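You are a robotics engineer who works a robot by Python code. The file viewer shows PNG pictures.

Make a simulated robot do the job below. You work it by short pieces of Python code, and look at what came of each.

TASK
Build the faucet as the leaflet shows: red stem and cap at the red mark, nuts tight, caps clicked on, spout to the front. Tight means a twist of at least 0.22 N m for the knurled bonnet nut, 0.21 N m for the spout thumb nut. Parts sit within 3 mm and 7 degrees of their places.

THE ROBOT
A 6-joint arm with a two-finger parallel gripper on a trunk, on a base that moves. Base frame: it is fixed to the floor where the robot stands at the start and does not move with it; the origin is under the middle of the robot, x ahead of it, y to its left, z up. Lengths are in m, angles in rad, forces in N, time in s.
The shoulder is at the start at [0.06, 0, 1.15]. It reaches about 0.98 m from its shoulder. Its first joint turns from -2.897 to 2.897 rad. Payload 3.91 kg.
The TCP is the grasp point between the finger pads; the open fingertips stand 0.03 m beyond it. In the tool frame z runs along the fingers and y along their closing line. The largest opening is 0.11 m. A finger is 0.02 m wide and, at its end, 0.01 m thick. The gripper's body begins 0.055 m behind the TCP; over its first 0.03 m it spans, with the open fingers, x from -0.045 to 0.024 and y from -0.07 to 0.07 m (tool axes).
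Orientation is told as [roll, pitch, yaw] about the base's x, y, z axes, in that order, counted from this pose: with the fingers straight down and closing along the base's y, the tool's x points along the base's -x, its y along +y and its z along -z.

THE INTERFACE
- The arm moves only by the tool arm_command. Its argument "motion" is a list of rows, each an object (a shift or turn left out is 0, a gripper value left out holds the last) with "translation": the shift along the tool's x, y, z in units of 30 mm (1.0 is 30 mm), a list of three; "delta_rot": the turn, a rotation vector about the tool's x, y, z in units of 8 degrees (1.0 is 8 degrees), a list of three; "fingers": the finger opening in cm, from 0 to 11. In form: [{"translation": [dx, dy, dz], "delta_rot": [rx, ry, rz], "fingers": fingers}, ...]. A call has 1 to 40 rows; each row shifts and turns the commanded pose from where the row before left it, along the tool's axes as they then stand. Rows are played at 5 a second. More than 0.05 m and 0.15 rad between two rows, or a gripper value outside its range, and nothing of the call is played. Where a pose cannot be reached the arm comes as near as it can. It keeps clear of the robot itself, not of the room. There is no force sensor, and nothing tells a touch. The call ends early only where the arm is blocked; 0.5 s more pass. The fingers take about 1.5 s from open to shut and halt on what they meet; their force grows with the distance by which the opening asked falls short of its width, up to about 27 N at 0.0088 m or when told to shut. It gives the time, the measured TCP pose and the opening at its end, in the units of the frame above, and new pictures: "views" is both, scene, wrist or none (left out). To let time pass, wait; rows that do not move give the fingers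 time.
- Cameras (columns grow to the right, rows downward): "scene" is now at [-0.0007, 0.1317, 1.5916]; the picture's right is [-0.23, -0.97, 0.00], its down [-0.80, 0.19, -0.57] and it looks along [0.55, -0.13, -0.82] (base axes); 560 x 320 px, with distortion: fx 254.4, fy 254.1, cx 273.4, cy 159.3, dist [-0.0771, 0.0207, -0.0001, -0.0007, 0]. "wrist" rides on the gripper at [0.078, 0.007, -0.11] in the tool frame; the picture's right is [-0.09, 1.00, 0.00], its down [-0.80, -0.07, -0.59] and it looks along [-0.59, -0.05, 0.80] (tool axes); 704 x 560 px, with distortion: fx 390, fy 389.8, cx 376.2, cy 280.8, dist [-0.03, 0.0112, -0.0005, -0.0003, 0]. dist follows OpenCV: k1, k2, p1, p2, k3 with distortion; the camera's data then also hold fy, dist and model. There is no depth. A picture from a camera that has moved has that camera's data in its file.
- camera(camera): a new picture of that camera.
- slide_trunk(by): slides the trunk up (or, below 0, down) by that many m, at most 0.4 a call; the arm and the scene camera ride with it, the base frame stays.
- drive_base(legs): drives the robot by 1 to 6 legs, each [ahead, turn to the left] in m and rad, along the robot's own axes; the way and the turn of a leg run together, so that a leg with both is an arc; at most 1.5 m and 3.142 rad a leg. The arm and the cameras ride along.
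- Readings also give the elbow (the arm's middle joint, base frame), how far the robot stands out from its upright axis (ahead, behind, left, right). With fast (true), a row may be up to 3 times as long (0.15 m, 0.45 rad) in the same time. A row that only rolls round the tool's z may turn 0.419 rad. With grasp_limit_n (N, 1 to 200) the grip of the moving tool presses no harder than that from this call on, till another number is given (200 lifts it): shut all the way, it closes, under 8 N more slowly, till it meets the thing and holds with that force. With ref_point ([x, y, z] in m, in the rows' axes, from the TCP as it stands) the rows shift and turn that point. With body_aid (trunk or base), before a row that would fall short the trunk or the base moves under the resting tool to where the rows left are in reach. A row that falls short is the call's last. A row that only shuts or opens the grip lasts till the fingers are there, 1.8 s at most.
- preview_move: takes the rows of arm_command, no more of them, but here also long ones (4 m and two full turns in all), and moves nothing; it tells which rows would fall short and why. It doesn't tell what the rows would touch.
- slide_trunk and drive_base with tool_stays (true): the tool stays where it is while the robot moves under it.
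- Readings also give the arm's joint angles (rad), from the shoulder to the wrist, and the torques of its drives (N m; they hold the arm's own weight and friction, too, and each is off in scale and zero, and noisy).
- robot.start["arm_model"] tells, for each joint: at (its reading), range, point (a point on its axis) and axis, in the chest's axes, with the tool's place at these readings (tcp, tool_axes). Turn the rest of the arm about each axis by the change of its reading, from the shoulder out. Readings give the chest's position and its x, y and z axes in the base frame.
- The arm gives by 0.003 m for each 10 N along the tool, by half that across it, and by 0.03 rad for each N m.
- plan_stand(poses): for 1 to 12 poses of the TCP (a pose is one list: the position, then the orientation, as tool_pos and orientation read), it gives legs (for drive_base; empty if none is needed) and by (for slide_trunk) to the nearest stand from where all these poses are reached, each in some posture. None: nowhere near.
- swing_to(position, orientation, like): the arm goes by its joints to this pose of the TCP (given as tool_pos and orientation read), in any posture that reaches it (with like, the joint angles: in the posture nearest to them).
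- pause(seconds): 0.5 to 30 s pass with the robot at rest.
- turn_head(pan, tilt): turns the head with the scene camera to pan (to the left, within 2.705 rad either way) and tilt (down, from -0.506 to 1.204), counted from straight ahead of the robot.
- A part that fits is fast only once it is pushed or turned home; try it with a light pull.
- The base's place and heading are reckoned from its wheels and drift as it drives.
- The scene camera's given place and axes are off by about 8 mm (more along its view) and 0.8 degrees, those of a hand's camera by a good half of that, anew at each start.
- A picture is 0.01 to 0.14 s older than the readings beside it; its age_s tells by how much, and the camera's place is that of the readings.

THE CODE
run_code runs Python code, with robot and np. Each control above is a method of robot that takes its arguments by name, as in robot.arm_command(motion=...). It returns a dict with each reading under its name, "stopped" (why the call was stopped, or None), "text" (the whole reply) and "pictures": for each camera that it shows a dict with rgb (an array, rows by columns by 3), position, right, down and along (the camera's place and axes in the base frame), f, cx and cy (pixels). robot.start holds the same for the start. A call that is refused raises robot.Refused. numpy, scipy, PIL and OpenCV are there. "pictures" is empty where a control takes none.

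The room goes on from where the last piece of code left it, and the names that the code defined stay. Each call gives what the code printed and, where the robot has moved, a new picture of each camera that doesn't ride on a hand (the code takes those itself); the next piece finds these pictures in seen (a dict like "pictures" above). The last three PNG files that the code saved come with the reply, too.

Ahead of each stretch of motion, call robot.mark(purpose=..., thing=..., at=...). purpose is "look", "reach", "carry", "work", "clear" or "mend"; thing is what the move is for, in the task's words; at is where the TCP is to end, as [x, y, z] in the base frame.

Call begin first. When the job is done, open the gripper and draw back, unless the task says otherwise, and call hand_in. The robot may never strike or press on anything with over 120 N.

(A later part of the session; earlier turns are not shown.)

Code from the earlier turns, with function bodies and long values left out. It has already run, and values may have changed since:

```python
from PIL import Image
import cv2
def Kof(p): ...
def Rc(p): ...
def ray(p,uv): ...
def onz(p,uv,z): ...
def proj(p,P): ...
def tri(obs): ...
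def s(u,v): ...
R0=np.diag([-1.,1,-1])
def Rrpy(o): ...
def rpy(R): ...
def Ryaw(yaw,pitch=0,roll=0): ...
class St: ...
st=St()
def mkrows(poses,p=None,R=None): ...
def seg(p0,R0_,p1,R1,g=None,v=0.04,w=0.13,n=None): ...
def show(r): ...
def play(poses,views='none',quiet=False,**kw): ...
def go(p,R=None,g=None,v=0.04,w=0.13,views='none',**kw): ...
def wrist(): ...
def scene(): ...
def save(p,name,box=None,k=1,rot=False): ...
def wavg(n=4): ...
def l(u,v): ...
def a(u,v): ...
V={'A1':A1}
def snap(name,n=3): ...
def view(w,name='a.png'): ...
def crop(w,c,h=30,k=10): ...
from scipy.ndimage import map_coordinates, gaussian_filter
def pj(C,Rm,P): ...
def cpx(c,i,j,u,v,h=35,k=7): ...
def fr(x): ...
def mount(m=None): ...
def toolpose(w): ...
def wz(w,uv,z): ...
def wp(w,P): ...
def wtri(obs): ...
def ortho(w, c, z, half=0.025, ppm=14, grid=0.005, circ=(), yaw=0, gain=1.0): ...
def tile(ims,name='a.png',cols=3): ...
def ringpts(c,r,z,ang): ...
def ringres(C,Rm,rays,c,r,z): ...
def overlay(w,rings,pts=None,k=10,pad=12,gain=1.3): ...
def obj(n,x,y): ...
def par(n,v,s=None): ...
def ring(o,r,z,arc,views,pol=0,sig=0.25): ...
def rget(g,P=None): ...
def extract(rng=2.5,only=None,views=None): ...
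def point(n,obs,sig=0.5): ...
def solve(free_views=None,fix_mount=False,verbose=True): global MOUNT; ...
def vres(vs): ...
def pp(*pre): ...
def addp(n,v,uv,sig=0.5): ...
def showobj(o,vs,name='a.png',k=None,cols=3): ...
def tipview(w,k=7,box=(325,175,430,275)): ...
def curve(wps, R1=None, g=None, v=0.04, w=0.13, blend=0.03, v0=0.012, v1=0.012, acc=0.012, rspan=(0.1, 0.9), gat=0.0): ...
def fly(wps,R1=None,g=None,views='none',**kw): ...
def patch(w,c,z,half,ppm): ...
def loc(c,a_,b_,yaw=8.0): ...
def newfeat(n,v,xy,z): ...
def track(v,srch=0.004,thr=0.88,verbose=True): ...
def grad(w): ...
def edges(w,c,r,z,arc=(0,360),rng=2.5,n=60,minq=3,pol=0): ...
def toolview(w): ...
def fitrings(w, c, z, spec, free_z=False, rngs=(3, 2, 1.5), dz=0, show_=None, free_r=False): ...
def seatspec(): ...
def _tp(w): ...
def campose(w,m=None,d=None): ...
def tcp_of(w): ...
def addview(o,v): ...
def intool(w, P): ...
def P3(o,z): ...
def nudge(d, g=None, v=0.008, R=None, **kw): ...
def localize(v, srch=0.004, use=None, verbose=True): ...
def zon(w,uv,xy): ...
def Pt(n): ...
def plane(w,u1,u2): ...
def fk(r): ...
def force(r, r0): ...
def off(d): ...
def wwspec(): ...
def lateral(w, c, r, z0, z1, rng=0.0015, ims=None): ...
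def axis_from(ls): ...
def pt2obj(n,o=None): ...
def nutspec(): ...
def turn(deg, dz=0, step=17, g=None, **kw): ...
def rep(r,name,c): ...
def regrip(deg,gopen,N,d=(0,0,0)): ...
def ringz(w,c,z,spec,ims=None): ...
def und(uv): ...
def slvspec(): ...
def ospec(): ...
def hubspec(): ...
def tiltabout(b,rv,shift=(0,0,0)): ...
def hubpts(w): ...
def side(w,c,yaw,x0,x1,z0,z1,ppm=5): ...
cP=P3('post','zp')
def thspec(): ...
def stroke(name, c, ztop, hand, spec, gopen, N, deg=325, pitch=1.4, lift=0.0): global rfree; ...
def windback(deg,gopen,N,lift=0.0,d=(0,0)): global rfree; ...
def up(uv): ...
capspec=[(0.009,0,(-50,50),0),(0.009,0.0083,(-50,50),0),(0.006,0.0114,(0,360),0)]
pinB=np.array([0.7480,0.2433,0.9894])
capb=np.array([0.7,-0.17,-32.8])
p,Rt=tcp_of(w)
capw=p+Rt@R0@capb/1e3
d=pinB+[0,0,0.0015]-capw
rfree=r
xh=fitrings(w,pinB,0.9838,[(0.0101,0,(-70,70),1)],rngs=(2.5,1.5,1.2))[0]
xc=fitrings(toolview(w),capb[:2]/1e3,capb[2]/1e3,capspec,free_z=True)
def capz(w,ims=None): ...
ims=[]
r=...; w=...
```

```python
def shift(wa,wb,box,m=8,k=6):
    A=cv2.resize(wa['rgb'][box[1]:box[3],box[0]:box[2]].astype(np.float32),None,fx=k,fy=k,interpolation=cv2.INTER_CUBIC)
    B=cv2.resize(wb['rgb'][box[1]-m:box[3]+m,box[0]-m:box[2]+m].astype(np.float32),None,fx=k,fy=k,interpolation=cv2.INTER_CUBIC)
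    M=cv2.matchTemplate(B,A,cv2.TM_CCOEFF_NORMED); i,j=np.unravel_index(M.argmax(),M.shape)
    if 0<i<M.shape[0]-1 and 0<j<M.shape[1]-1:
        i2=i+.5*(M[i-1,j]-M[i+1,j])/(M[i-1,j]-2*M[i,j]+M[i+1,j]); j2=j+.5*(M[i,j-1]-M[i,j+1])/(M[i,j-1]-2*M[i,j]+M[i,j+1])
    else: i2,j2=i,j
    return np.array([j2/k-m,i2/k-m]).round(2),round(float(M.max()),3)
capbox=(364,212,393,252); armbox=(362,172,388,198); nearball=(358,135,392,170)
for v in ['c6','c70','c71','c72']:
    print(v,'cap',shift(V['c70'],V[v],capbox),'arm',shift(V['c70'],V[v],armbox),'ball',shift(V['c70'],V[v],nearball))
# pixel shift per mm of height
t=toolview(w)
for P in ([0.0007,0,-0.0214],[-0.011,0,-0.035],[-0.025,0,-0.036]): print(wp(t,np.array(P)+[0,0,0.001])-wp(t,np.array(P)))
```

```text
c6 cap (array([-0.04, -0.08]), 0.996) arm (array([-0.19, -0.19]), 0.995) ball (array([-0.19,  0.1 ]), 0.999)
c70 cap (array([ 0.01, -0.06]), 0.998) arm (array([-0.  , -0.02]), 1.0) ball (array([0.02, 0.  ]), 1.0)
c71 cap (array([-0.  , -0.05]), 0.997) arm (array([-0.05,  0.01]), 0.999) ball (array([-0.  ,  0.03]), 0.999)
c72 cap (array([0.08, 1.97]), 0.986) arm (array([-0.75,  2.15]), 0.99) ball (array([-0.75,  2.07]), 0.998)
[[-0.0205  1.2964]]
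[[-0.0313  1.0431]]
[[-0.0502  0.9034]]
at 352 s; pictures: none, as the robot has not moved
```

```python
zpress=st.p[2]
r=nudge([0,0,12.5],v=0.005)
w=rep(r,'c8',pinB); print('   ',r['tool_pos'],r['gripper_width'],capz(w))
sleevebox=(395,140,430,170); 
for v in ['c6','c70','c71','c72','c8']:
    print(v,'cap',shift(V['c70'],V[v],capbox),'arm',shift(V['c70'],V[v],armbox),'ball',shift(V['c70'],V[v],nearball),'granite',shift(V['c70'],V[v],(380,55,440,75)),'nut',shift(V['c70'],V[v],(215,185,285,235)))
tile([tipview(V[v],6,(325,130,430,275)) for v in ['c6','c72','c8']],'a.png',3); view(w,'b.png')
```

```text
t 353.0 pos [0.7495, 0.2451, 1.02] rpy [ -0.11   0.11 -81.25] w 0.0169 stop None err mm [ 1.9 -0.6  1.7]
c8 F [0.5 0.1 0.3] tau7 0.08 q7 1.826 tcp [0.7483 0.2444 1.0193] yaw lag mrad [ 2.4  0.9 -2.8] axis [  1.12  -0.4  -29.88]
    [0.7495, 0.2451, 1.02] 0.0169 (array([  1.57,  -0.15, -32.8 ]), 0.28)
c6 cap (array([-0.04, -0.08]), 0.996) arm (array([-0.19, -0.19]), 0.995) ball (array([-0.19,  0.1 ]), 0.999) granite (array([-0.21,  0.33]), 0.989) nut (array([ 0.62, -0.63]), 0.977)
c70 cap (array([ 0.01, -0.06]), 0.998) arm (array([-0.  , -0.02]), 1.0) ball (array([0.02, 0.  ]), 1.0) granite (array([0., 0.]), 1.0) nut (array([-0.,  0.]), 0.999)
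c71 cap (array([-0.  , -0.05]), 0.997) arm (array([-0.05,  0.01]), 0.999) ball (array([-0.  ,  0.03]), 0.999) granite (array([-0.23,  0.13]), 0.995) nut (array([-0.14,  0.2 ]), 0.987)
c72 cap (array([0.08, 1.97]), 0.986) arm (array([-0.75,  2.15]), 0.99) ball (array([-0.75,  2.07]), 0.998) granite (array([-0.97,  1.64]), 0.994) nut (array([-1.17,  2.92]), 0.972)
c8 cap (array([0.14, 2.29]), 0.982) arm (array([-0.7 ,  2.44]), 0.989) ball (array([-0.88,  2.08]), 0.993) granite (array([-0.7 ,  0.47]), 0.985) nut (array([ 1.57, -1.94]), 0.918)
at 353 s; pictures: scene, a.png, b.png
```

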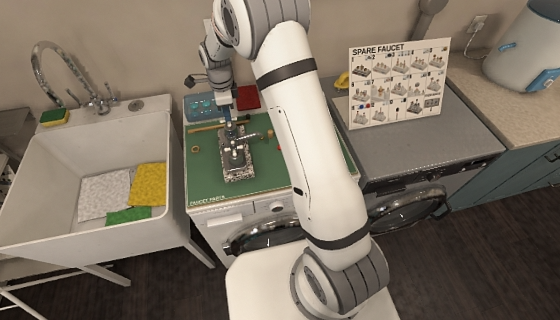

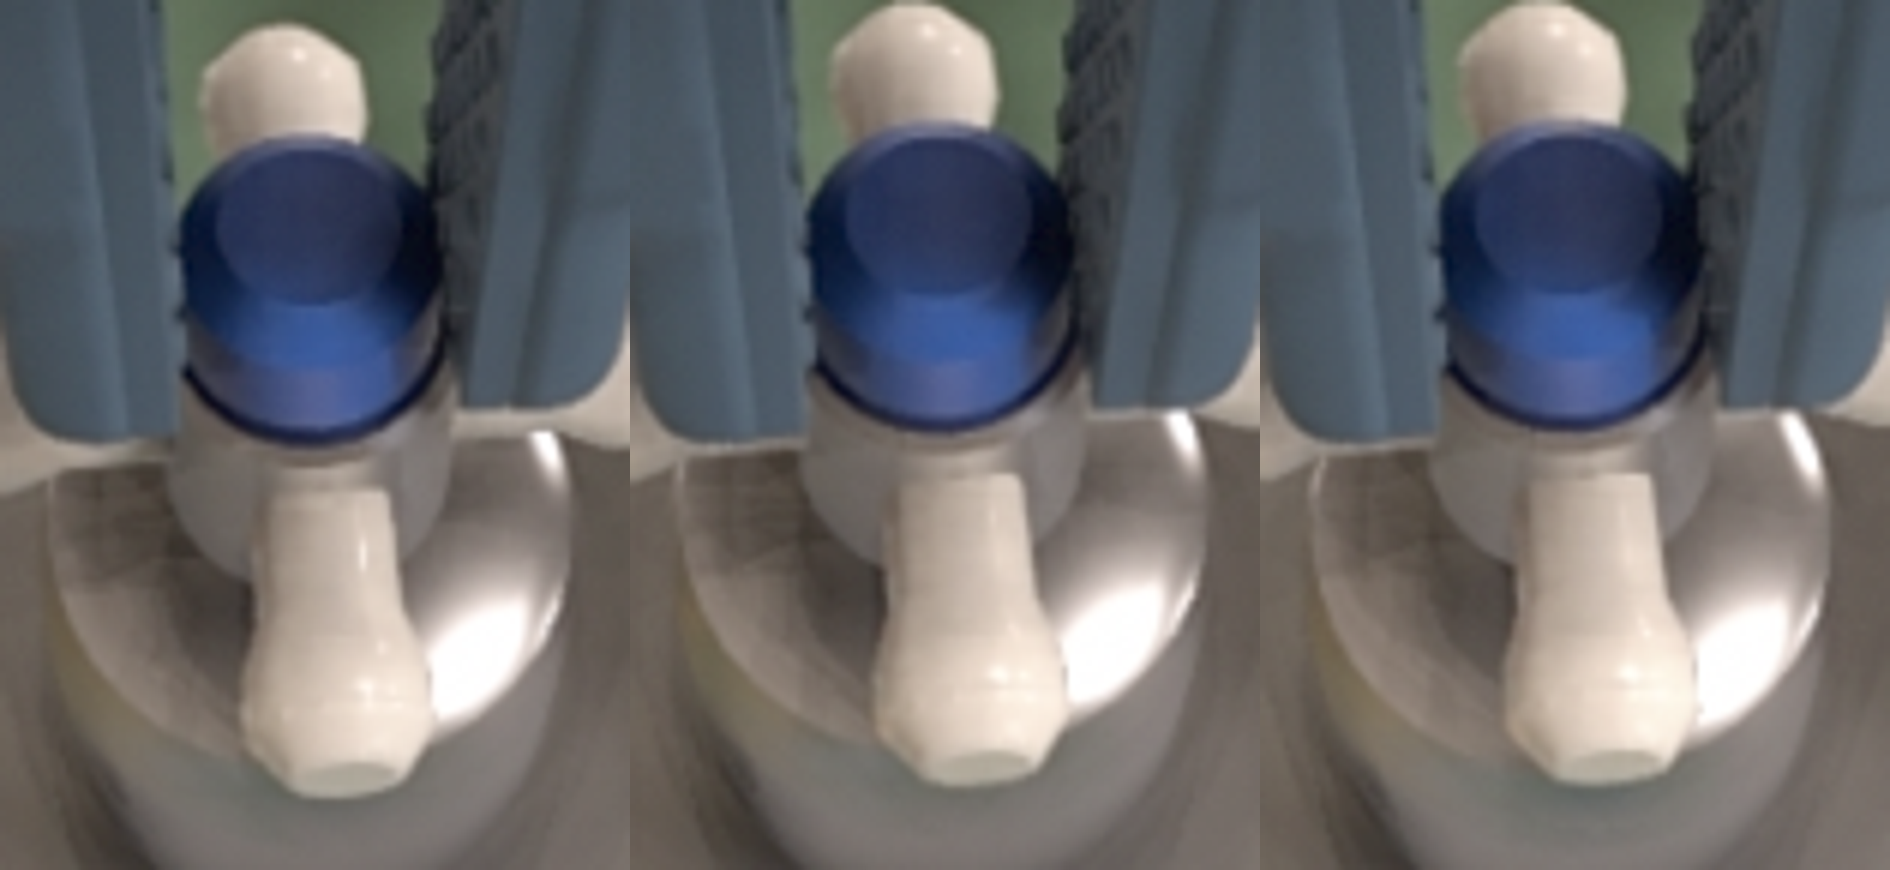

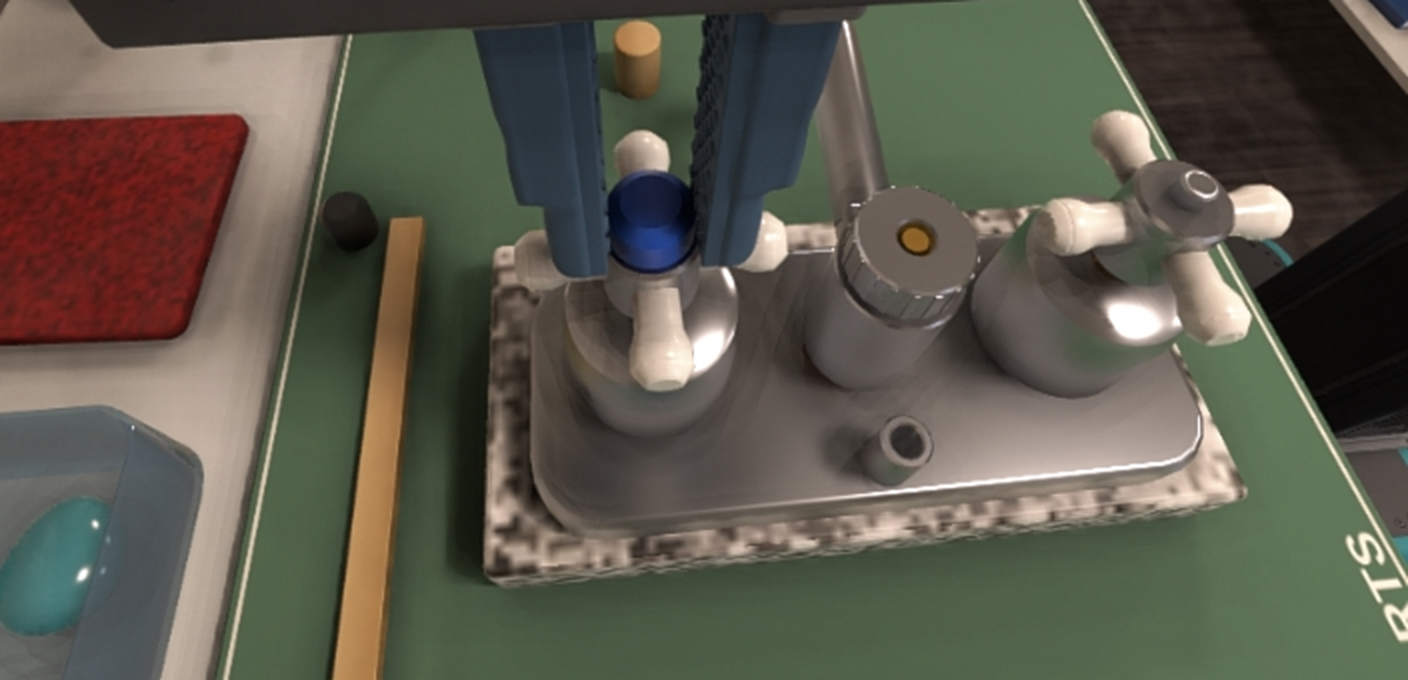

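```python
import matplotlib; matplotlib.use('Agg'); import matplotlib.pyplot as plt
from scipy.ndimage import map_coordinates
fig,ax=plt.subplots(3,1,figsize=(14,11))
for v in ['c5','c6','c70','c71','c72','c8']:
    w=V[v]; t=toolview(w); c=capz(w)[0]/1e3
    if v in('c72','c8'): c=np.array([0.0008,-0.00015,-0.0328+(c[0]-0.0008)/0.63])
    # radial profile in the plane of the cap's foot, averaged over the near arc
    C,_=campose(t); a0=np.arctan2(C[1]-c[1],C[0]-c[0]); rr=np.arange(0.006,0.016,0.00005); I=[]
    for an in a0+np.radians(np.arange(-12,13,3)):
        uv=wp(t,np.c_[c[0]+rr*np.cos(an),c[1]+rr*np.sin(an),np.full(len(rr),c[2])]); I.append([map_coordinates(w['rgb'][...,k].astype(float),[uv[:,1],uv[:,0]],order=3) for k in range(3)])
    I=np.mean(I,0)
    for k in range(3): ax[k].plot(rr*1e3,I[k],label=v)
ax[0].legend(); [x.grid() for x in ax]; plt.savefig('a.png'); plt.close()
for v in ['c6','c70','c71','c72','c8']:
    print(v,[ (wp(V[v],P)[0]-wp(V['c70'],P)[0]).round(2) for P in (np.r_[pinB[:2],0.9947],np.r_[pinB[:2]+[-0.002,0.012],0.98],np.r_[pinB[:2]+[-0.004,0.025],0.98],np.r_[cP[:2],0.9732])])
```

```text
Traceback (most recent call last):
  File "code126", line 1, in <module>
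    import matplotlib; matplotlib.use('Agg'); import matplotlib.pyplot as plt
    ^^^^^^^^^^^^^^^^^
ModuleNotFoundError: No module named 'matplotlib'
at 353 s; pictures: none, as the robot has not moved
```

```python
from scipy.ndimage import map_coordinates
strips=[]
for v in ['c5','c6','c70','c71','c72','c8']:
    w=V[v]; t=toolview(w); c=capz(w)[0]/1e3
    if v in('c72','c8'): c=np.array([0.0008,-0.00015,-0.0328+(c[0]-0.0008)/0.63])
    C,_=campose(t); a0=np.arctan2(C[1]-c[1],C[0]-c[0]); rr=np.arange(0.003,0.016,0.00001); I=[]
    for an in a0+np.radians(np.arange(-12,13,3)):
        uv=wp(t,np.c_[c[0]+rr*np.cos(an),c[1]+rr*np.sin(an),np.full(len(rr),c[2])]); I.append([map_coordinates(w['rgb'][...,k].astype(float),[uv[:,1],uv[:,0]],order=3) for k in range(3)])
    I=np.mean(I,0); L=I.sum(0); G=np.gradient(L)
    m1=(rr>0.0083)&(rr<0.0097); m2=(rr>0.0093)&(rr<(0.0145 if v=='c5' else 0.0112))
    e1=rr[m1][G[m1].argmin()]; e2=rr[m2][G[m2].argmax()]; mm=(rr>0.0085)&(rr<0.011)
    print(v,'cap edge %.2f hub edge %.2f diff %.2f'%(e1*1e3,e2*1e3,(e2-e1)*1e3),'min',L[mm].min().round(0))
    strips.append(np.repeat((255*(I.T.clip(0,255)/255)**.7).astype(np.uint8)[None],90,0))
Image.fromarray(np.vstack(strips)).save('a.png')
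for v in ['c6','c70','c71','c72','c8']:
    print(v,[ (wp(V[v],P)[0]-wp(V['c70'],P)[0]).round(2) for P in (np.r_[pinB[:2],0.9947],np.r_[pinB[:2]+[-0.002,0.012],0.98],np.r_[pinB[:2]+[-0.004,0.025],0.98],np.r_[cP[:2],0.9732])])
```

```text
c5 cap edge 9.10 hub edge 13.04 diff 3.94 min 66.0
c6 cap edge 9.09 hub edge 10.55 diff 1.46 min 67.0
c70 cap edge 9.08 hub edge 10.35 diff 1.27 min 87.0
c71 cap edge 9.06 hub edge 10.35 diff 1.29 min 93.0
c72 cap edge 8.87 hub edge 10.05 diff 1.18 min 89.0
c8 cap edge 8.85 hub edge 10.05 diff 1.20 min 86.0
c6 [array([-0.57, -1.08]), array([-0.48, -0.74]), array([-0.49, -0.56]), array([ 0.48, -0.91])]
c70 [array([0., 0.]), array([0., 0.]), array([0., 0.]), array([0., 0.])]
c71 [array([-0.11,  0.21]), array([-0.15,  0.2 ]), array([-0.17,  0.21]), array([-0.16,  0.27])]
c72 [array([-0.54,  3.1 ]), array([-0.68,  2.79]), array([-0.75,  2.77]), array([-1.33,  2.95])]
c8 [array([-1.25, -2.5 ]), array([-1.07, -1.64]), array([-1.07, -1.09]), array([ 1.38, -2.17])]
at 353 s; pictures: a.png
```

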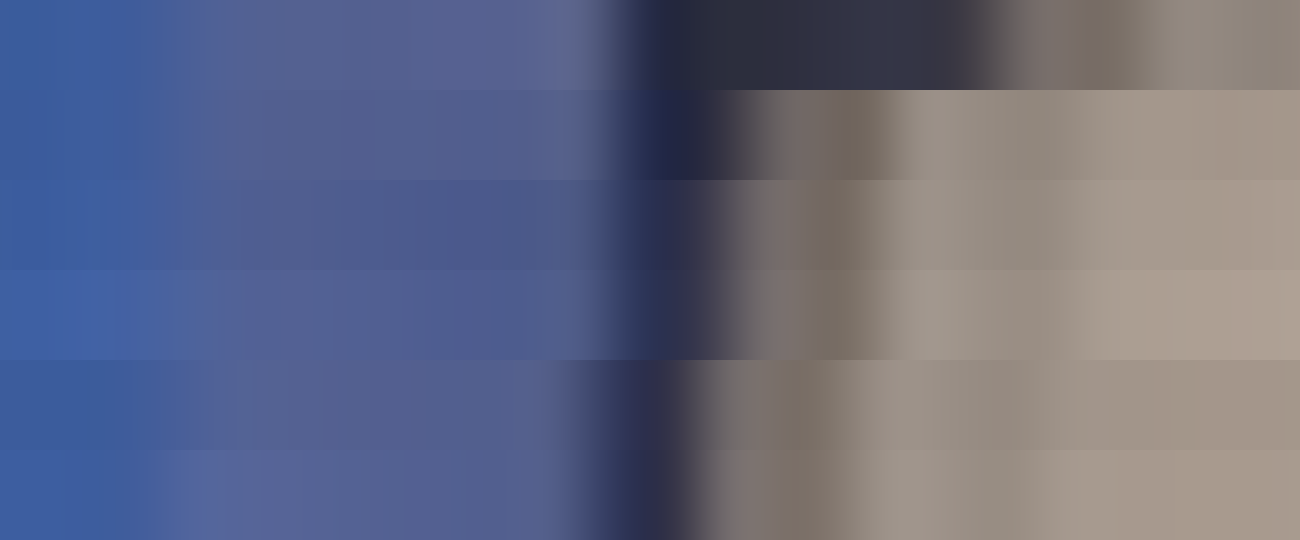

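```python
r=nudge([0,0,-7.5],v=0.004)
w=rep(r,'c9',pinB); print('   ',r['tool_pos'],r['gripper_width'],capz(w))
print('nut',shift(V['c72'],w,(215,185,285,235)),'arm',shift(V['c72'],w,armbox))
```

```text
t 353.6 pos [0.7479, 0.246, 1.0139] rpy [ -0.11   0.11 -81.25] w 0.0169 stop None err mm [0.3 0.3 3.1]
c9 F [ 1.5  0.6 -6.1] tau7 0.08 q7 1.826 tcp [0.7481 0.2444 1.0145] yaw lag mrad [ 1.6  1.2 -2.6] axis [  1.08  -0.27 -25.08]
    [0.7479, 0.246, 1.0139] 0.0169 (array([  1.57,  -0.16, -32.8 ]), 0.31)
nut (array([ 0.25, -0.54]), 0.981) arm (array([-0.06,  0.23]), 0.998)
at 354 s; pictures: scene
```

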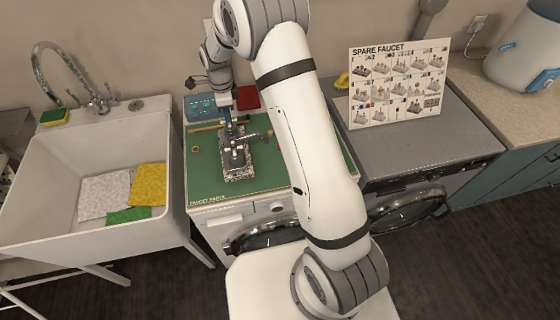

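```python
robot.mark(purpose='clear',thing='blue cap',at=[0.748,0.244,1.04])
play([(st.p+[0,0,0.0024],st.R,None)],quiet=True)
play([(st.p,st.R,3.2)],quiet=True)
cr=Pt('capR')
robot.mark(purpose='reach',thing='red cap',at=[cr[0],cr[1],0.895])
tgt=np.array([cr[0],cr[1]+0.0015,0.926])
ps=curve([[st.p[0],st.p[1],1.055],[tgt[0],tgt[1]-0.002,1.045],tgt],None,None,v=0.04,blend=0.04,v0=0.01,v1=0.008,acc=0.01)
for p_,R_,g_ in ps: print(p_.round(4))
r=play(ps); rfree=r
w=snap('d1',3); localize('d1'); ims=[]
capspec2=[(0.009,0,(-70,70),0),(0.006,0.0114,(0,360),0)]
xr=fitrings(w,cr,0.862,capspec2,show_=ims); print(xr,intool(w,xr[0]))
view(w,'a.png'); tile(ims,'b.png')
```

```text
[0.7476 0.2457 1.0271]
[0.7459 0.239  1.0474]
[0.7384 0.2095 1.0528]
[0.7293 0.1735 1.0508]
[0.7201 0.1374 1.0488]
[0.711  0.1013 1.0459]
[0.7043 0.0753 1.0229]
[0.7036 0.0733 0.9867]
[0.7036 0.0738 0.9577]
[0.7036 0.0741 0.9375]
[0.7036 0.0743 0.926 ]
t 357.2 pos [0.7043, 0.0723, 0.9259] rpy [ -0.11   0.11 -81.25] w 0.0319 stop None err mm [ 0.7 -2.  -0.1]
d1 patches 0 rms None | d1 fit-cam [ 0.1  0.1 -0.7] [-0.7  1.2  1. ] fit-read [-0.1 -0.1  0.7] fit-cmd [ 0.6 -2.1  0.6] [ 2.4  1.1 -1.8]
(array([0.7037, 0.0714, 0.862 ]), 0.17, 72) [  0.92  -0.64 -64.59]
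at 357 s; pictures: scene, a.png, b.png
```

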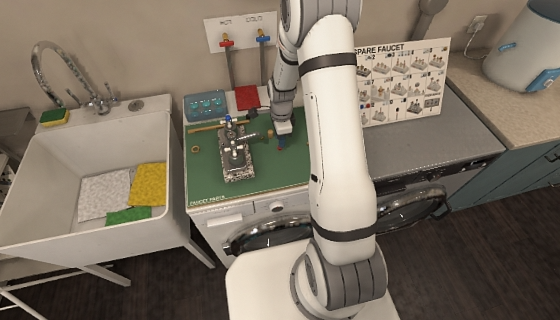

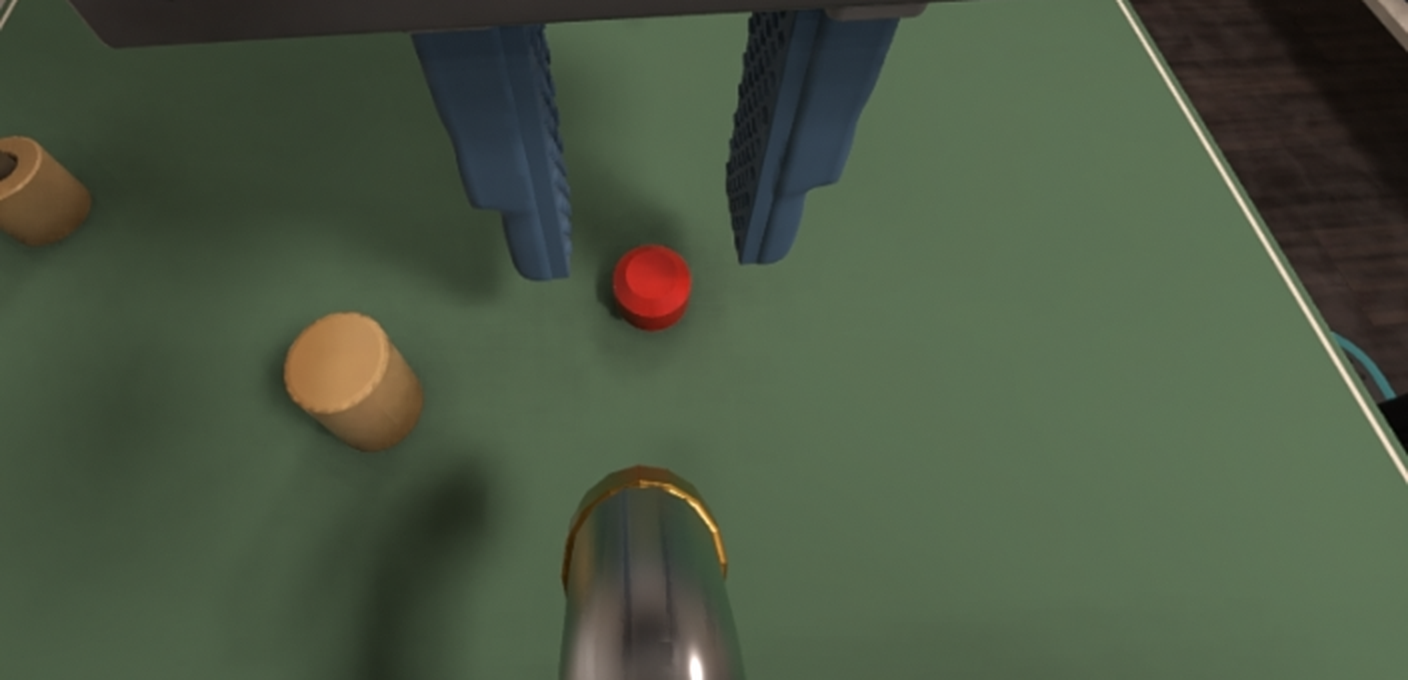

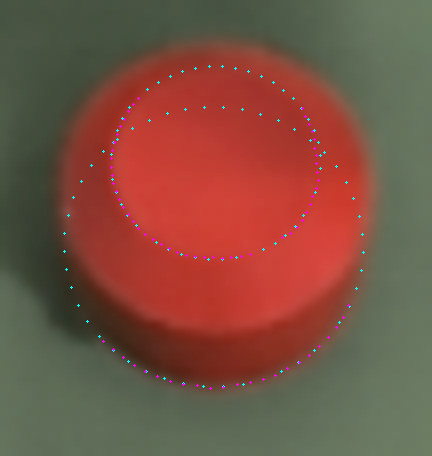

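```python
r=fly([st.p+off([0.6,-0.6,-31.8])],v=0.015,v0=0.008,v1=0.004,acc=0.004)
print(force(r,rfree)[0])
w=snap('d2',2); t=toolview(w); x=fitrings(t,[0.0003,0],-0.0328,capspec2,free_z=True); print(x[0]*1e3,x[1:])
assert abs(x[0][0])<0.002 and abs(x[0][1])<0.002 and abs(x[0][2]+0.0328)<0.0015
r=play([(st.p,st.R,0)],grasp_limit_n=27)
w=snap('d3',2); ims=[]
xc=fitrings(toolview(w),x[0][:2],x[0][2],capspec,free_z=True,show_=ims); print(xc[0]*1e3,xc[1:])
ims.append(tipview(w)); tile(ims,'a.png',2)
```

```text
t 358.4 pos [0.7039, 0.0715, 0.8953] rpy [ -0.11   0.11 -81.25] w 0.0319 stop None err mm [ 0.8 -2.1  1.1]
[-0.   0.1 -0.7]
[ -3.061    0.6849 -26.751 ] (0.74, 79)
Traceback (most recent call last):
  File "code130", line 4, in <module>
    assert abs(x[0][0])<0.002 and abs(x[0][1])<0.002 and abs(x[0][2]+0.0328)<0.0015
           ^^^^^^^^^^^^^^^^^^^^^^^^^^^^^^^^^^^^^^^^^^^^^^^^^^^^^^^^^^^^^^^^^^^^^^^^
AssertionError
at 358 s; pictures: scene
```

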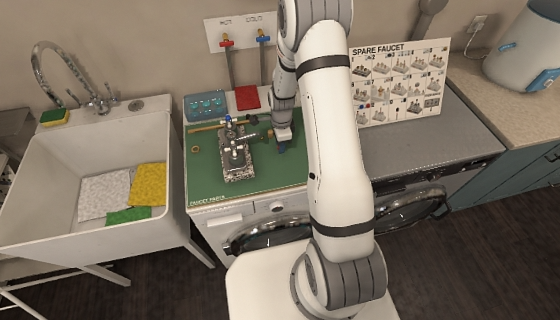

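```python
w=V['d2']; ims=[]; t=toolview(w)
for z in (-0.0328,-0.0335):
    x=fitrings(t,[0.0003,0],z,[(0.009,0,(-60,60),0),(0.009,0.0083,(-60,60),0)],show_=ims,rngs=(2,1.5,1.2)); print(x[0]*1e3,x[1:])
ims.append(tipview(w)); tile(ims,'a.png',2)
```

```text
[ -0.2836   0.3276 -32.8   ] (0.18, 47)
[  0.0455   0.2944 -33.5   ] (0.17, 47)
at 358 s; pictures: a.png
```

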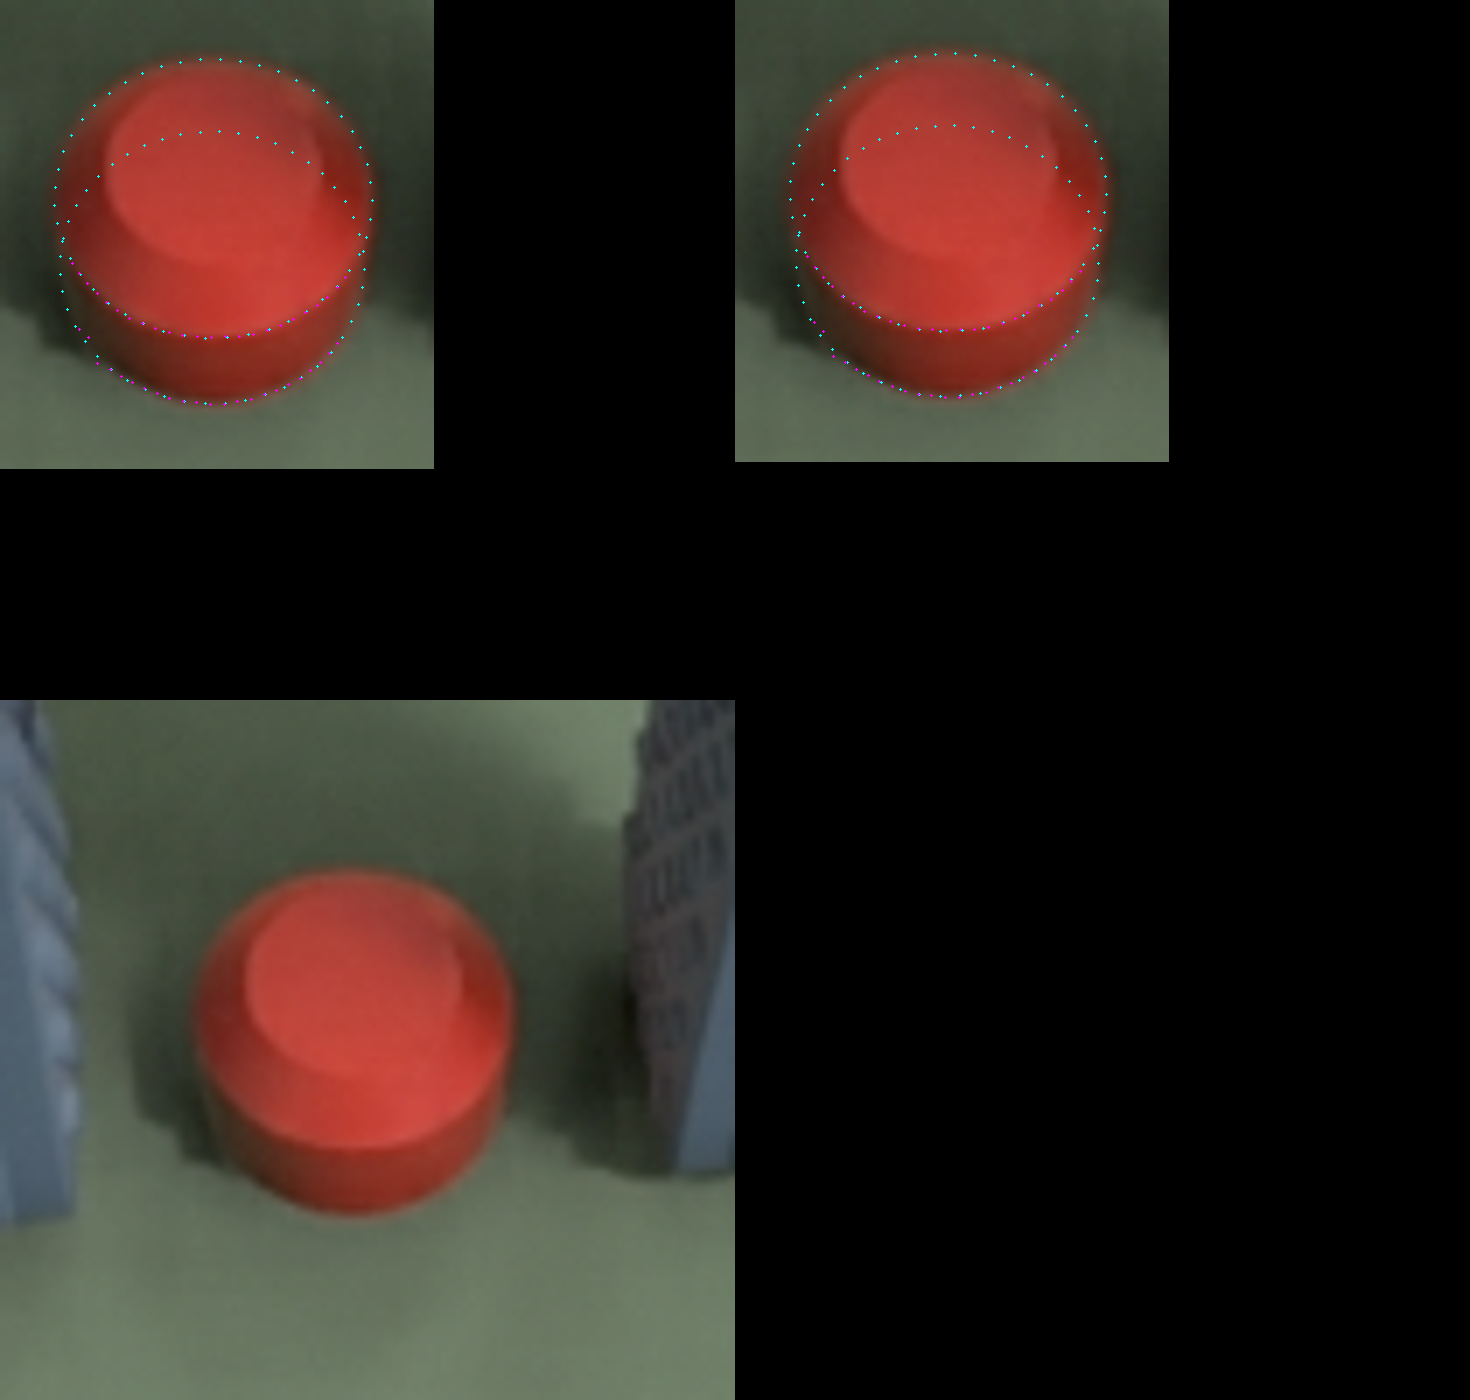

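```python
r=play([(st.p,st.R,0)],grasp_limit_n=27)
capspecR=[(0.009,0,(-50,50),0),(0.009,0.0083,(-50,50),0)]
def capz(w,ims=None):
    x=fitrings(toolview(w),capb[:2]/1e3,capb[2]/1e3,capspecR,rngs=(2.5,1.5,1.2),show_=ims); return (x[0]*1e3).round(2),x[1]
capb=np.array([-0.2,0,-33.0]); w=snap('d3',2); print(capz(w)); capb=capz(w)[0]
assert 0.015<r['gripper_width']<0.0185
pinR=np.array([0.6293,0.2249,0.9894])
robot.mark(purpose='carry',thing='red cap',at=[0.6293,0.2249,1.016])
tgt=np.r_[pinR[:2],1.047]-off([capb[0],capb[1],0])+[0.0,0.0012,0]
ps=curve([[st.p[0]-0.002,st.p[1],1.055],tgt],v=0.04,blend=0.06,v0=0.008,v1=0.006,acc=0.009)
for p_,R_,g_ in ps: print(p_.round(4))
r=play(ps); rfree=r
w=snap('d4',3); localize('d4'); ims=[]
print(capz(w,ims),intool(w,pinR))
print(fitrings(w,pinR,0.9894,[(0.0027,0,(0,360),1)],show_=ims,rngs=(2.5,1.5,1.2)))
print(fitrings(w,pinR,0.9838,[(0.0101,0,(-70,70),1)],show_=ims,rngs=(2.5,1.5,1.2)))
view(w,'a.png'); tile(ims,'b.png')
```

```text
t 359.1 pos [0.7041, 0.0716, 0.895] rpy [ -0.11   0.11 -81.25] w 0.0171 stop None err mm [ 1.  -2.   0.8]
(array([  0.22,  -0.23, -33.  ]), 0.14)
[0.703  0.0736 0.9065]
[0.7027 0.0736 0.9273]
[0.7023 0.0736 0.9566]
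[0.7019 0.0736 0.9938]
[0.6978 0.0813 1.0311]
[0.684  0.1101 1.0511]
[0.6676 0.1452 1.0513]
[0.6526 0.177  1.0496]
[0.6413 0.2011 1.0483]
[0.6336 0.2176 1.0475]
[0.6295 0.2264 1.047 ]
t 361.7 pos [0.6295, 0.224, 1.0484] rpy [  0.06   0.23 -81.42] w 0.0171 stop None err mm [ 0.  -2.4  1.4]
d4 patches 10 rms 0.53 | d4 fit-cam [-0.5 -0.3  0.2] [ 0.8  0.8 -0.5] fit-read [-0.4  0.7 -0.2] fit-cmd [-0.4 -1.7  1.2] [ 3.5  0.1 -2.9]
(array([  0.2 ,  -0.26, -33.  ]), 0.17) [ -0.01   0.19 -58.76]
(array([0.6294, 0.2253, 0.9894]), 0.23, 72)
(array([0.6292, 0.225 , 0.9838]), 0.17, 26)
at 362 s; pictures: scene, a.png, b.png
```

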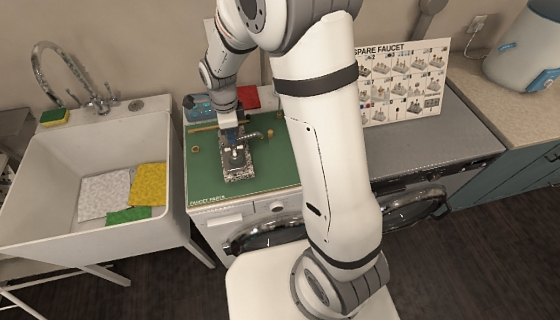

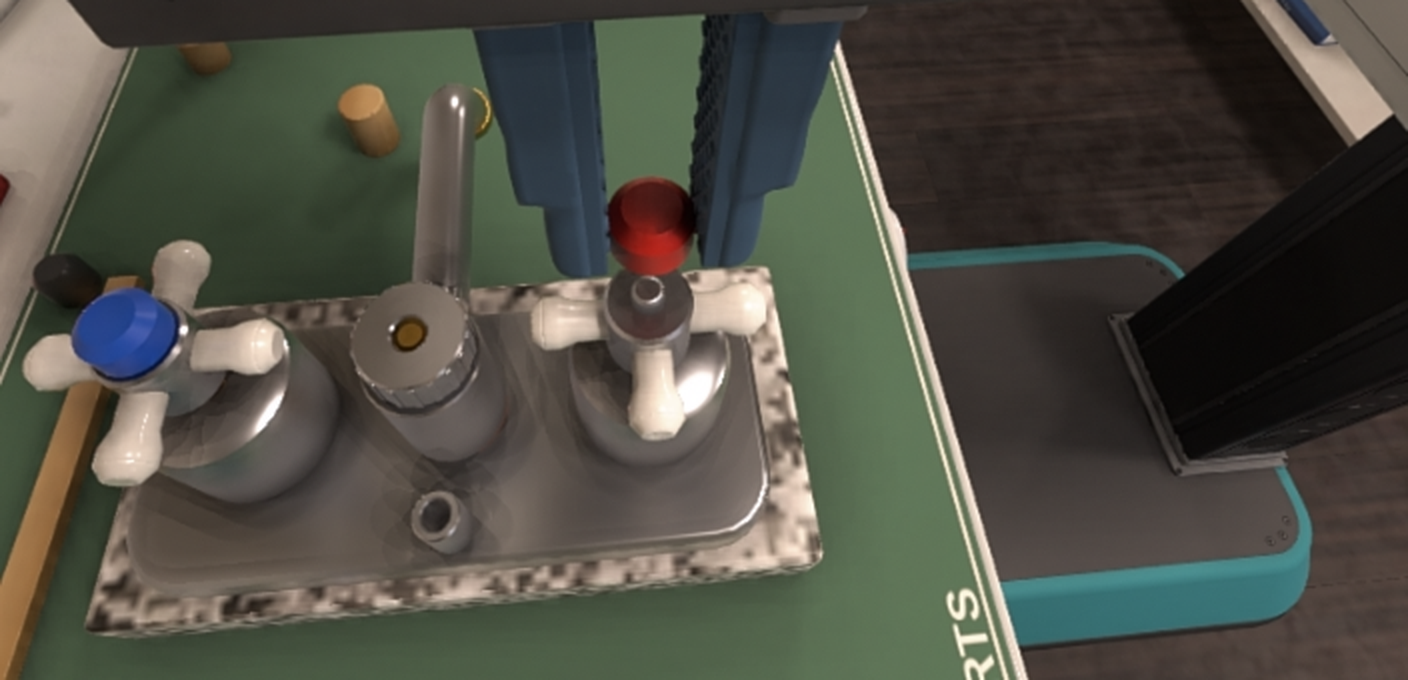

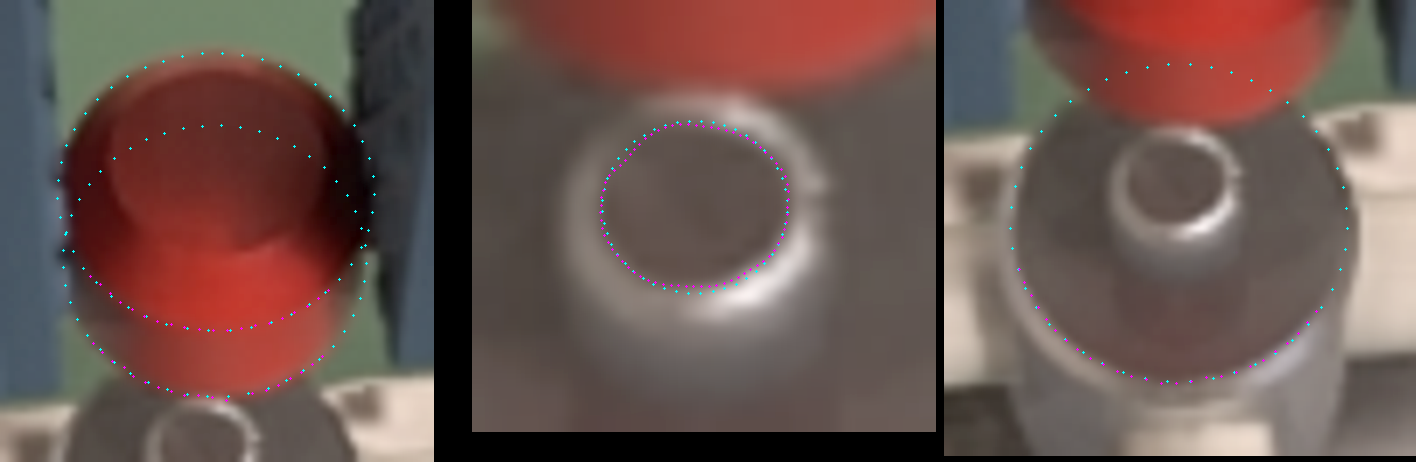

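```python
pinR=np.array([0.6293,0.22515,0.9894])
w=V['d4']; p,Rt=tcp_of(w); capw=p+Rt@R0@capb/1e3; d=pinR+[0,0,0.002]-capw; print(d*1e3)
r=fly([st.p+d],v=0.012,v0=0.006,v1=0.003,acc=0.003); rfree=r
w=rep(r,'d5',pinR); ims=[]
xh=fitrings(w,pinR,0.9838,[(0.0101,0,(-70,70),1)],rngs=(2.5,1.5,1.2),show_=ims); print(xh,intool(w,xh[0]),capz(w))
ims.append(tipview(w,8,(325,160,430,275))); tile(ims,'a.png',2)
```

```text
[  0.3777   0.6267 -23.7559]
t 362.9 pos [0.6298, 0.2252, 1.024] rpy [  0.11   0.29 -81.3 ] w 0.0171 stop None err mm [-0.1 -1.8  0.8]
d5 F [0. 0. 0.] tau7 0.08 q7 1.888 tcp [0.6299 0.2251 1.0239] yaw lag mrad [ 3.   0.4 -2.7] axis [ -0.03  -0.55 -34.52]
(array([0.6292, 0.2251, 0.9838]), 0.18, 28) [  0.01  -0.67 -40.12] (array([  0.17,  -0.22, -33.  ]), 0.21)
at 363 s; pictures: scene, a.png
```

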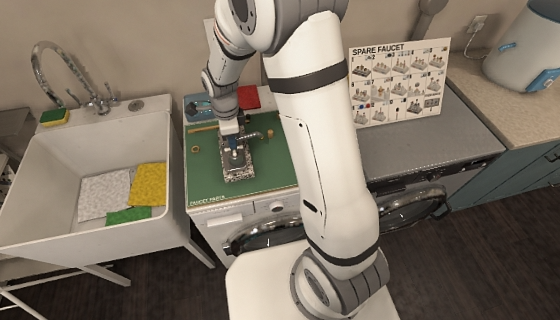

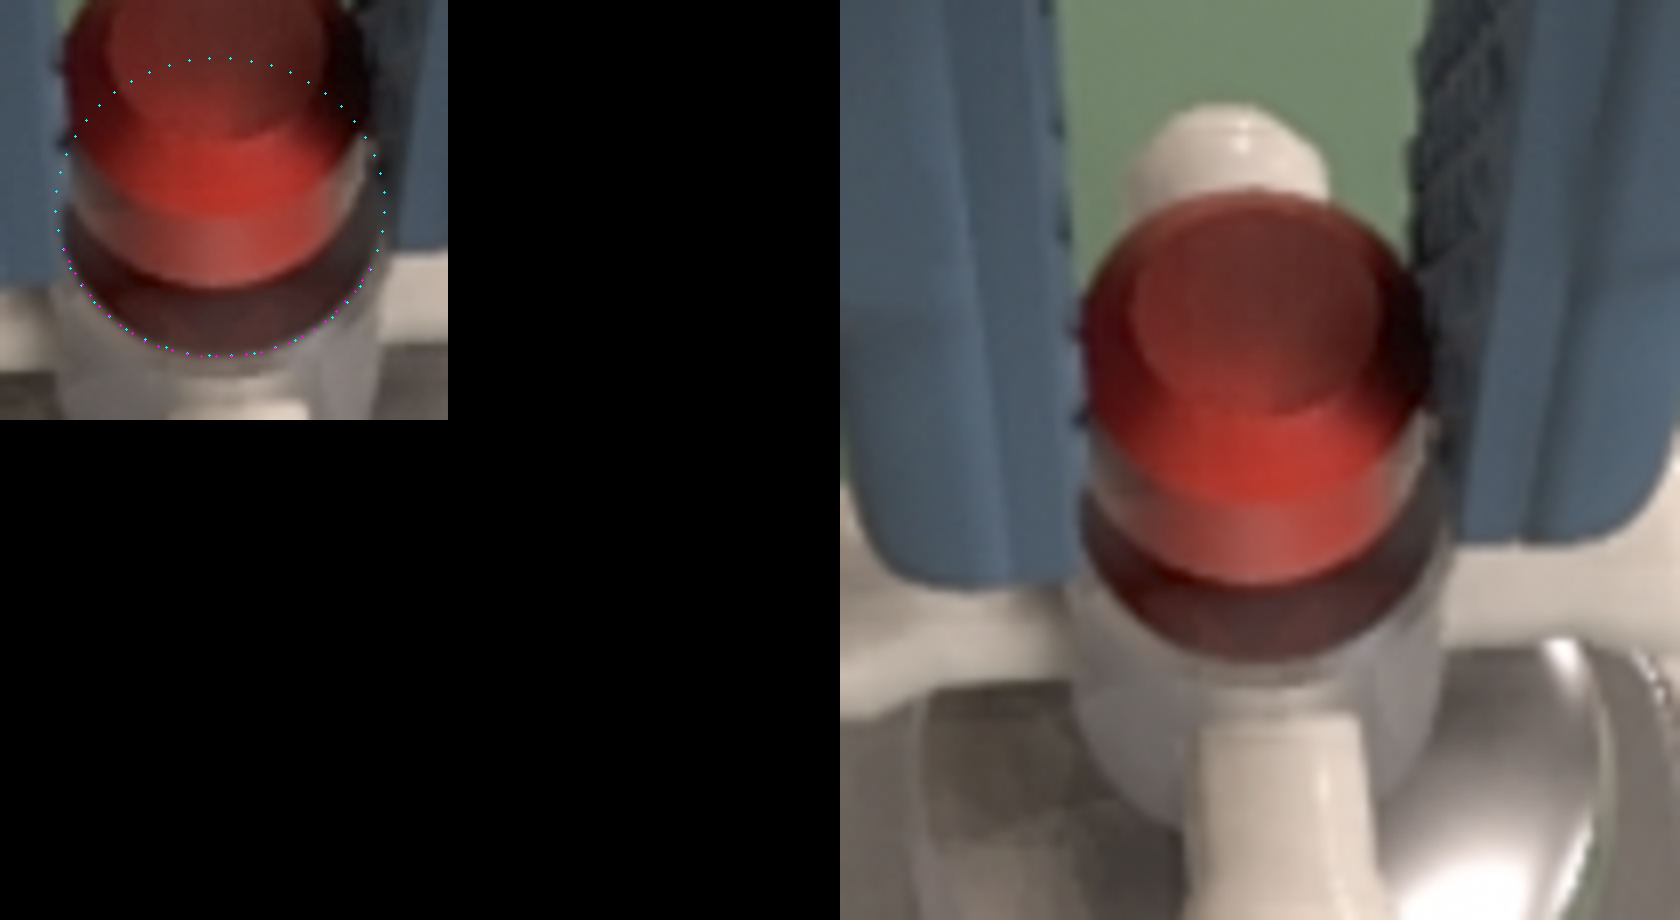

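```python
def gapm(w):
    t=toolview(w); c=capz(w)[0]/1e3
    C,_=campose(t); a0=np.arctan2(C[1]-c[1],C[0]-c[0]); rr=np.arange(0.003,0.016,0.00001); I=[]
    for an in a0+np.radians(np.arange(-12,13,3)):
        uv=wp(t,np.c_[c[0]+rr*np.cos(an),c[1]+rr*np.sin(an),np.full(len(rr),c[2])]); I.append([map_coordinates(w['rgb'][...,k].astype(float),[uv[:,1],uv[:,0]],order=3) for k in range(3)])
    I=np.mean(I,0); L=I.sum(0); G=np.gradient(L)
    m1=(rr>0.0083)&(rr<0.0097); m2=(rr>0.0093)&(rr<0.0115)
    return round((rr[m2][G[m2].argmax()]-rr[m1][G[m1].argmin()])*1e3,2)
robot.mark(purpose='work',thing='red cap',at=[0.6293,0.2251,1.016])
r=play([(st.p+off([-0.2,-0.35,z]),st.R,None) for z in (-1,-4,-7,-9.5)])
w=rep(r,'d6',pinR); print('   ',r['gripper_width'],capz(w),gapm(w)); ims=[tipview(w,6,(325,160,430,275))]
assert tcp_of(w)[0][2]<1.0185
r=nudge([0,0,-7.5],v=0.0025)
w=rep(r,'d7',pinR); print('   ',r['gripper_width'],capz(w),gapm(w)); ims.append(tipview(w,6,(325,160,430,275)))
tile(ims,'a.png',3)
```

```text
t 364.0 pos [0.6283, 0.2242, 1.0157] rpy [  0.     0.29 -81.3 ] w 0.0171 stop None err mm [-1.2 -2.9  2. ]
d6 F [-0.4  0.5 -2.3] tau7 0.13 q7 1.89 tcp [0.6291 0.2246 1.0158] yaw lag mrad [ 3.7  0.3 -2.1] axis [ -0.39   0.24 -26.4 ]
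    0.0171 (array([  0.18,  -0.26, -33.  ]), 0.17) 2.37
t 364.8 pos [0.6283, 0.2245, 1.0154] rpy [  0.17   0.06 -81.36] w 0.017 stop None err mm [-1.2 -2.6  9.2]
d7 F [  1.5   3.3 -20.3] tau7 0.04 q7 1.894 tcp [0.6291 0.2251 1.0156] yaw lag mrad [ 1.8 -2.9 -1.7] axis [  0.05   0.07 -26.22]
    0.017 (array([  0.25,  -0.2 , -33.  ]), 0.1) 2.49
at 365 s; pictures: scene, a.png
```

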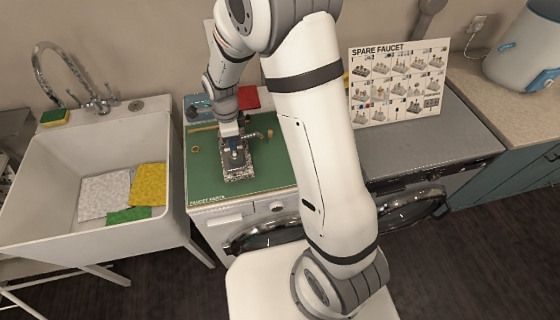

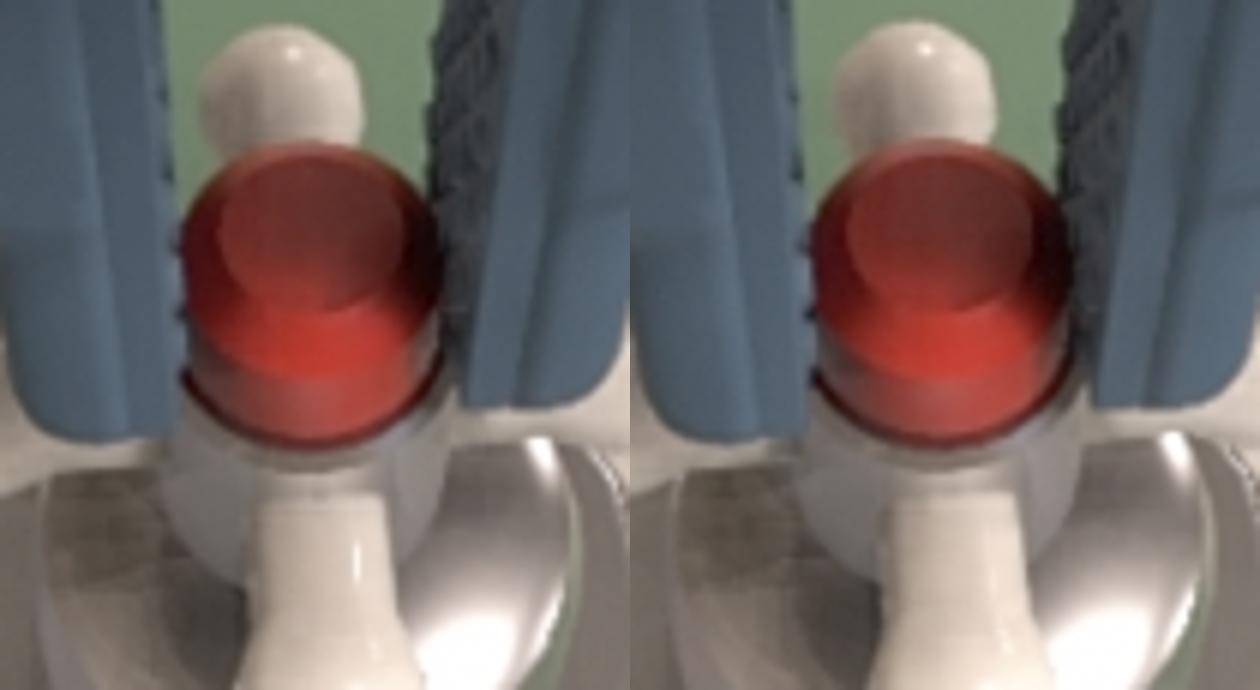

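```python
r=nudge([0,0,12.0],v=0.005)
w=rep(r,'d8',pinR); print('   ',r['gripper_width'],capz(w))
for v in ['d6','d7','d8']:
    print(v,'cap',shift(V['d7'],V[v],capbox),'arm',shift(V['d7'],V[v],armbox),'ball',shift(V['d7'],V[v],nearball),'nut',shift(V['d7'],V[v],(490,165,550,215)))
strips=[]
for v in ['d6','d7','d8']:
    w=V[v]; t=toolview(w); c=capz(w)[0]/1e3
    C,_=campose(t); a0=np.arctan2(C[1]-c[1],C[0]-c[0]); rr=np.arange(0.003,0.016,0.00001); I=[]
    for an in a0+np.radians(np.arange(-12,13,3)):
        uv=wp(t,np.c_[c[0]+rr*np.cos(an),c[1]+rr*np.sin(an),np.full(len(rr),c[2])]); I.append([map_coordinates(w['rgb'][...,k].astype(float),[uv[:,1],uv[:,0]],order=3) for k in range(3)])
    I=np.mean(I,0); L=I.sum(0); G=np.gradient(L)
    m1=(rr>0.0083)&(rr<0.0097); m2=(rr>0.0093)&(rr<0.0108)
    print(v,round((rr[m2][G[m2].argmax()]-rr[m1][G[m1].argmin()])*1e3,2))
    strips.append(np.repeat((255*(I.T.clip(0,255)/255)**.7).astype(np.uint8)[None],90,0))
Image.fromarray(np.vstack(strips)).save('b.png')
tile([tipview(V[v],6,(325,130,430,275)) for v in ['d6','d7','d8']],'a.png',3)
```

```text
t 365.8 pos [0.6299, 0.2256, 1.0191] rpy [  0.11   0.23 -81.25] w 0.0175 stop None err mm [ 0.4 -1.5  0.9]
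d8 F [-0.1  0.3  0.5] tau7 0.04 q7 1.89 tcp [0.6294 0.225  1.0195] yaw lag mrad [ 3.   0.5 -2.8] axis [ -0.03  -0.08 -30.12]
    0.0175 (array([  0.29,  -0.21, -33.  ]), 0.2)
d6 cap (array([-0.02, -0.18]), 0.995) arm (array([ 0.49, -0.32]), 0.991) ball (array([ 0.47, -0.4 ]), 0.998) nut (array([ 0.47, -0.62]), 0.976)
d7 cap (array([ 0.  , -0.02]), 0.999) arm (array([-0.,  0.]), 1.0) ball (array([ 0., -0.]), 1.0) nut (array([0., 0.]), 1.0)
d8 cap (array([-0.04,  0.16]), 0.995) arm (array([-0.14,  0.11]), 0.995) ball (array([-0.15,  0.04]), 0.993) nut (array([-2.7 , -3.23]), 0.954)
d6 1.1
d7 1.19
d8 1.24
at 366 s; pictures: scene, b.png, a.png
```

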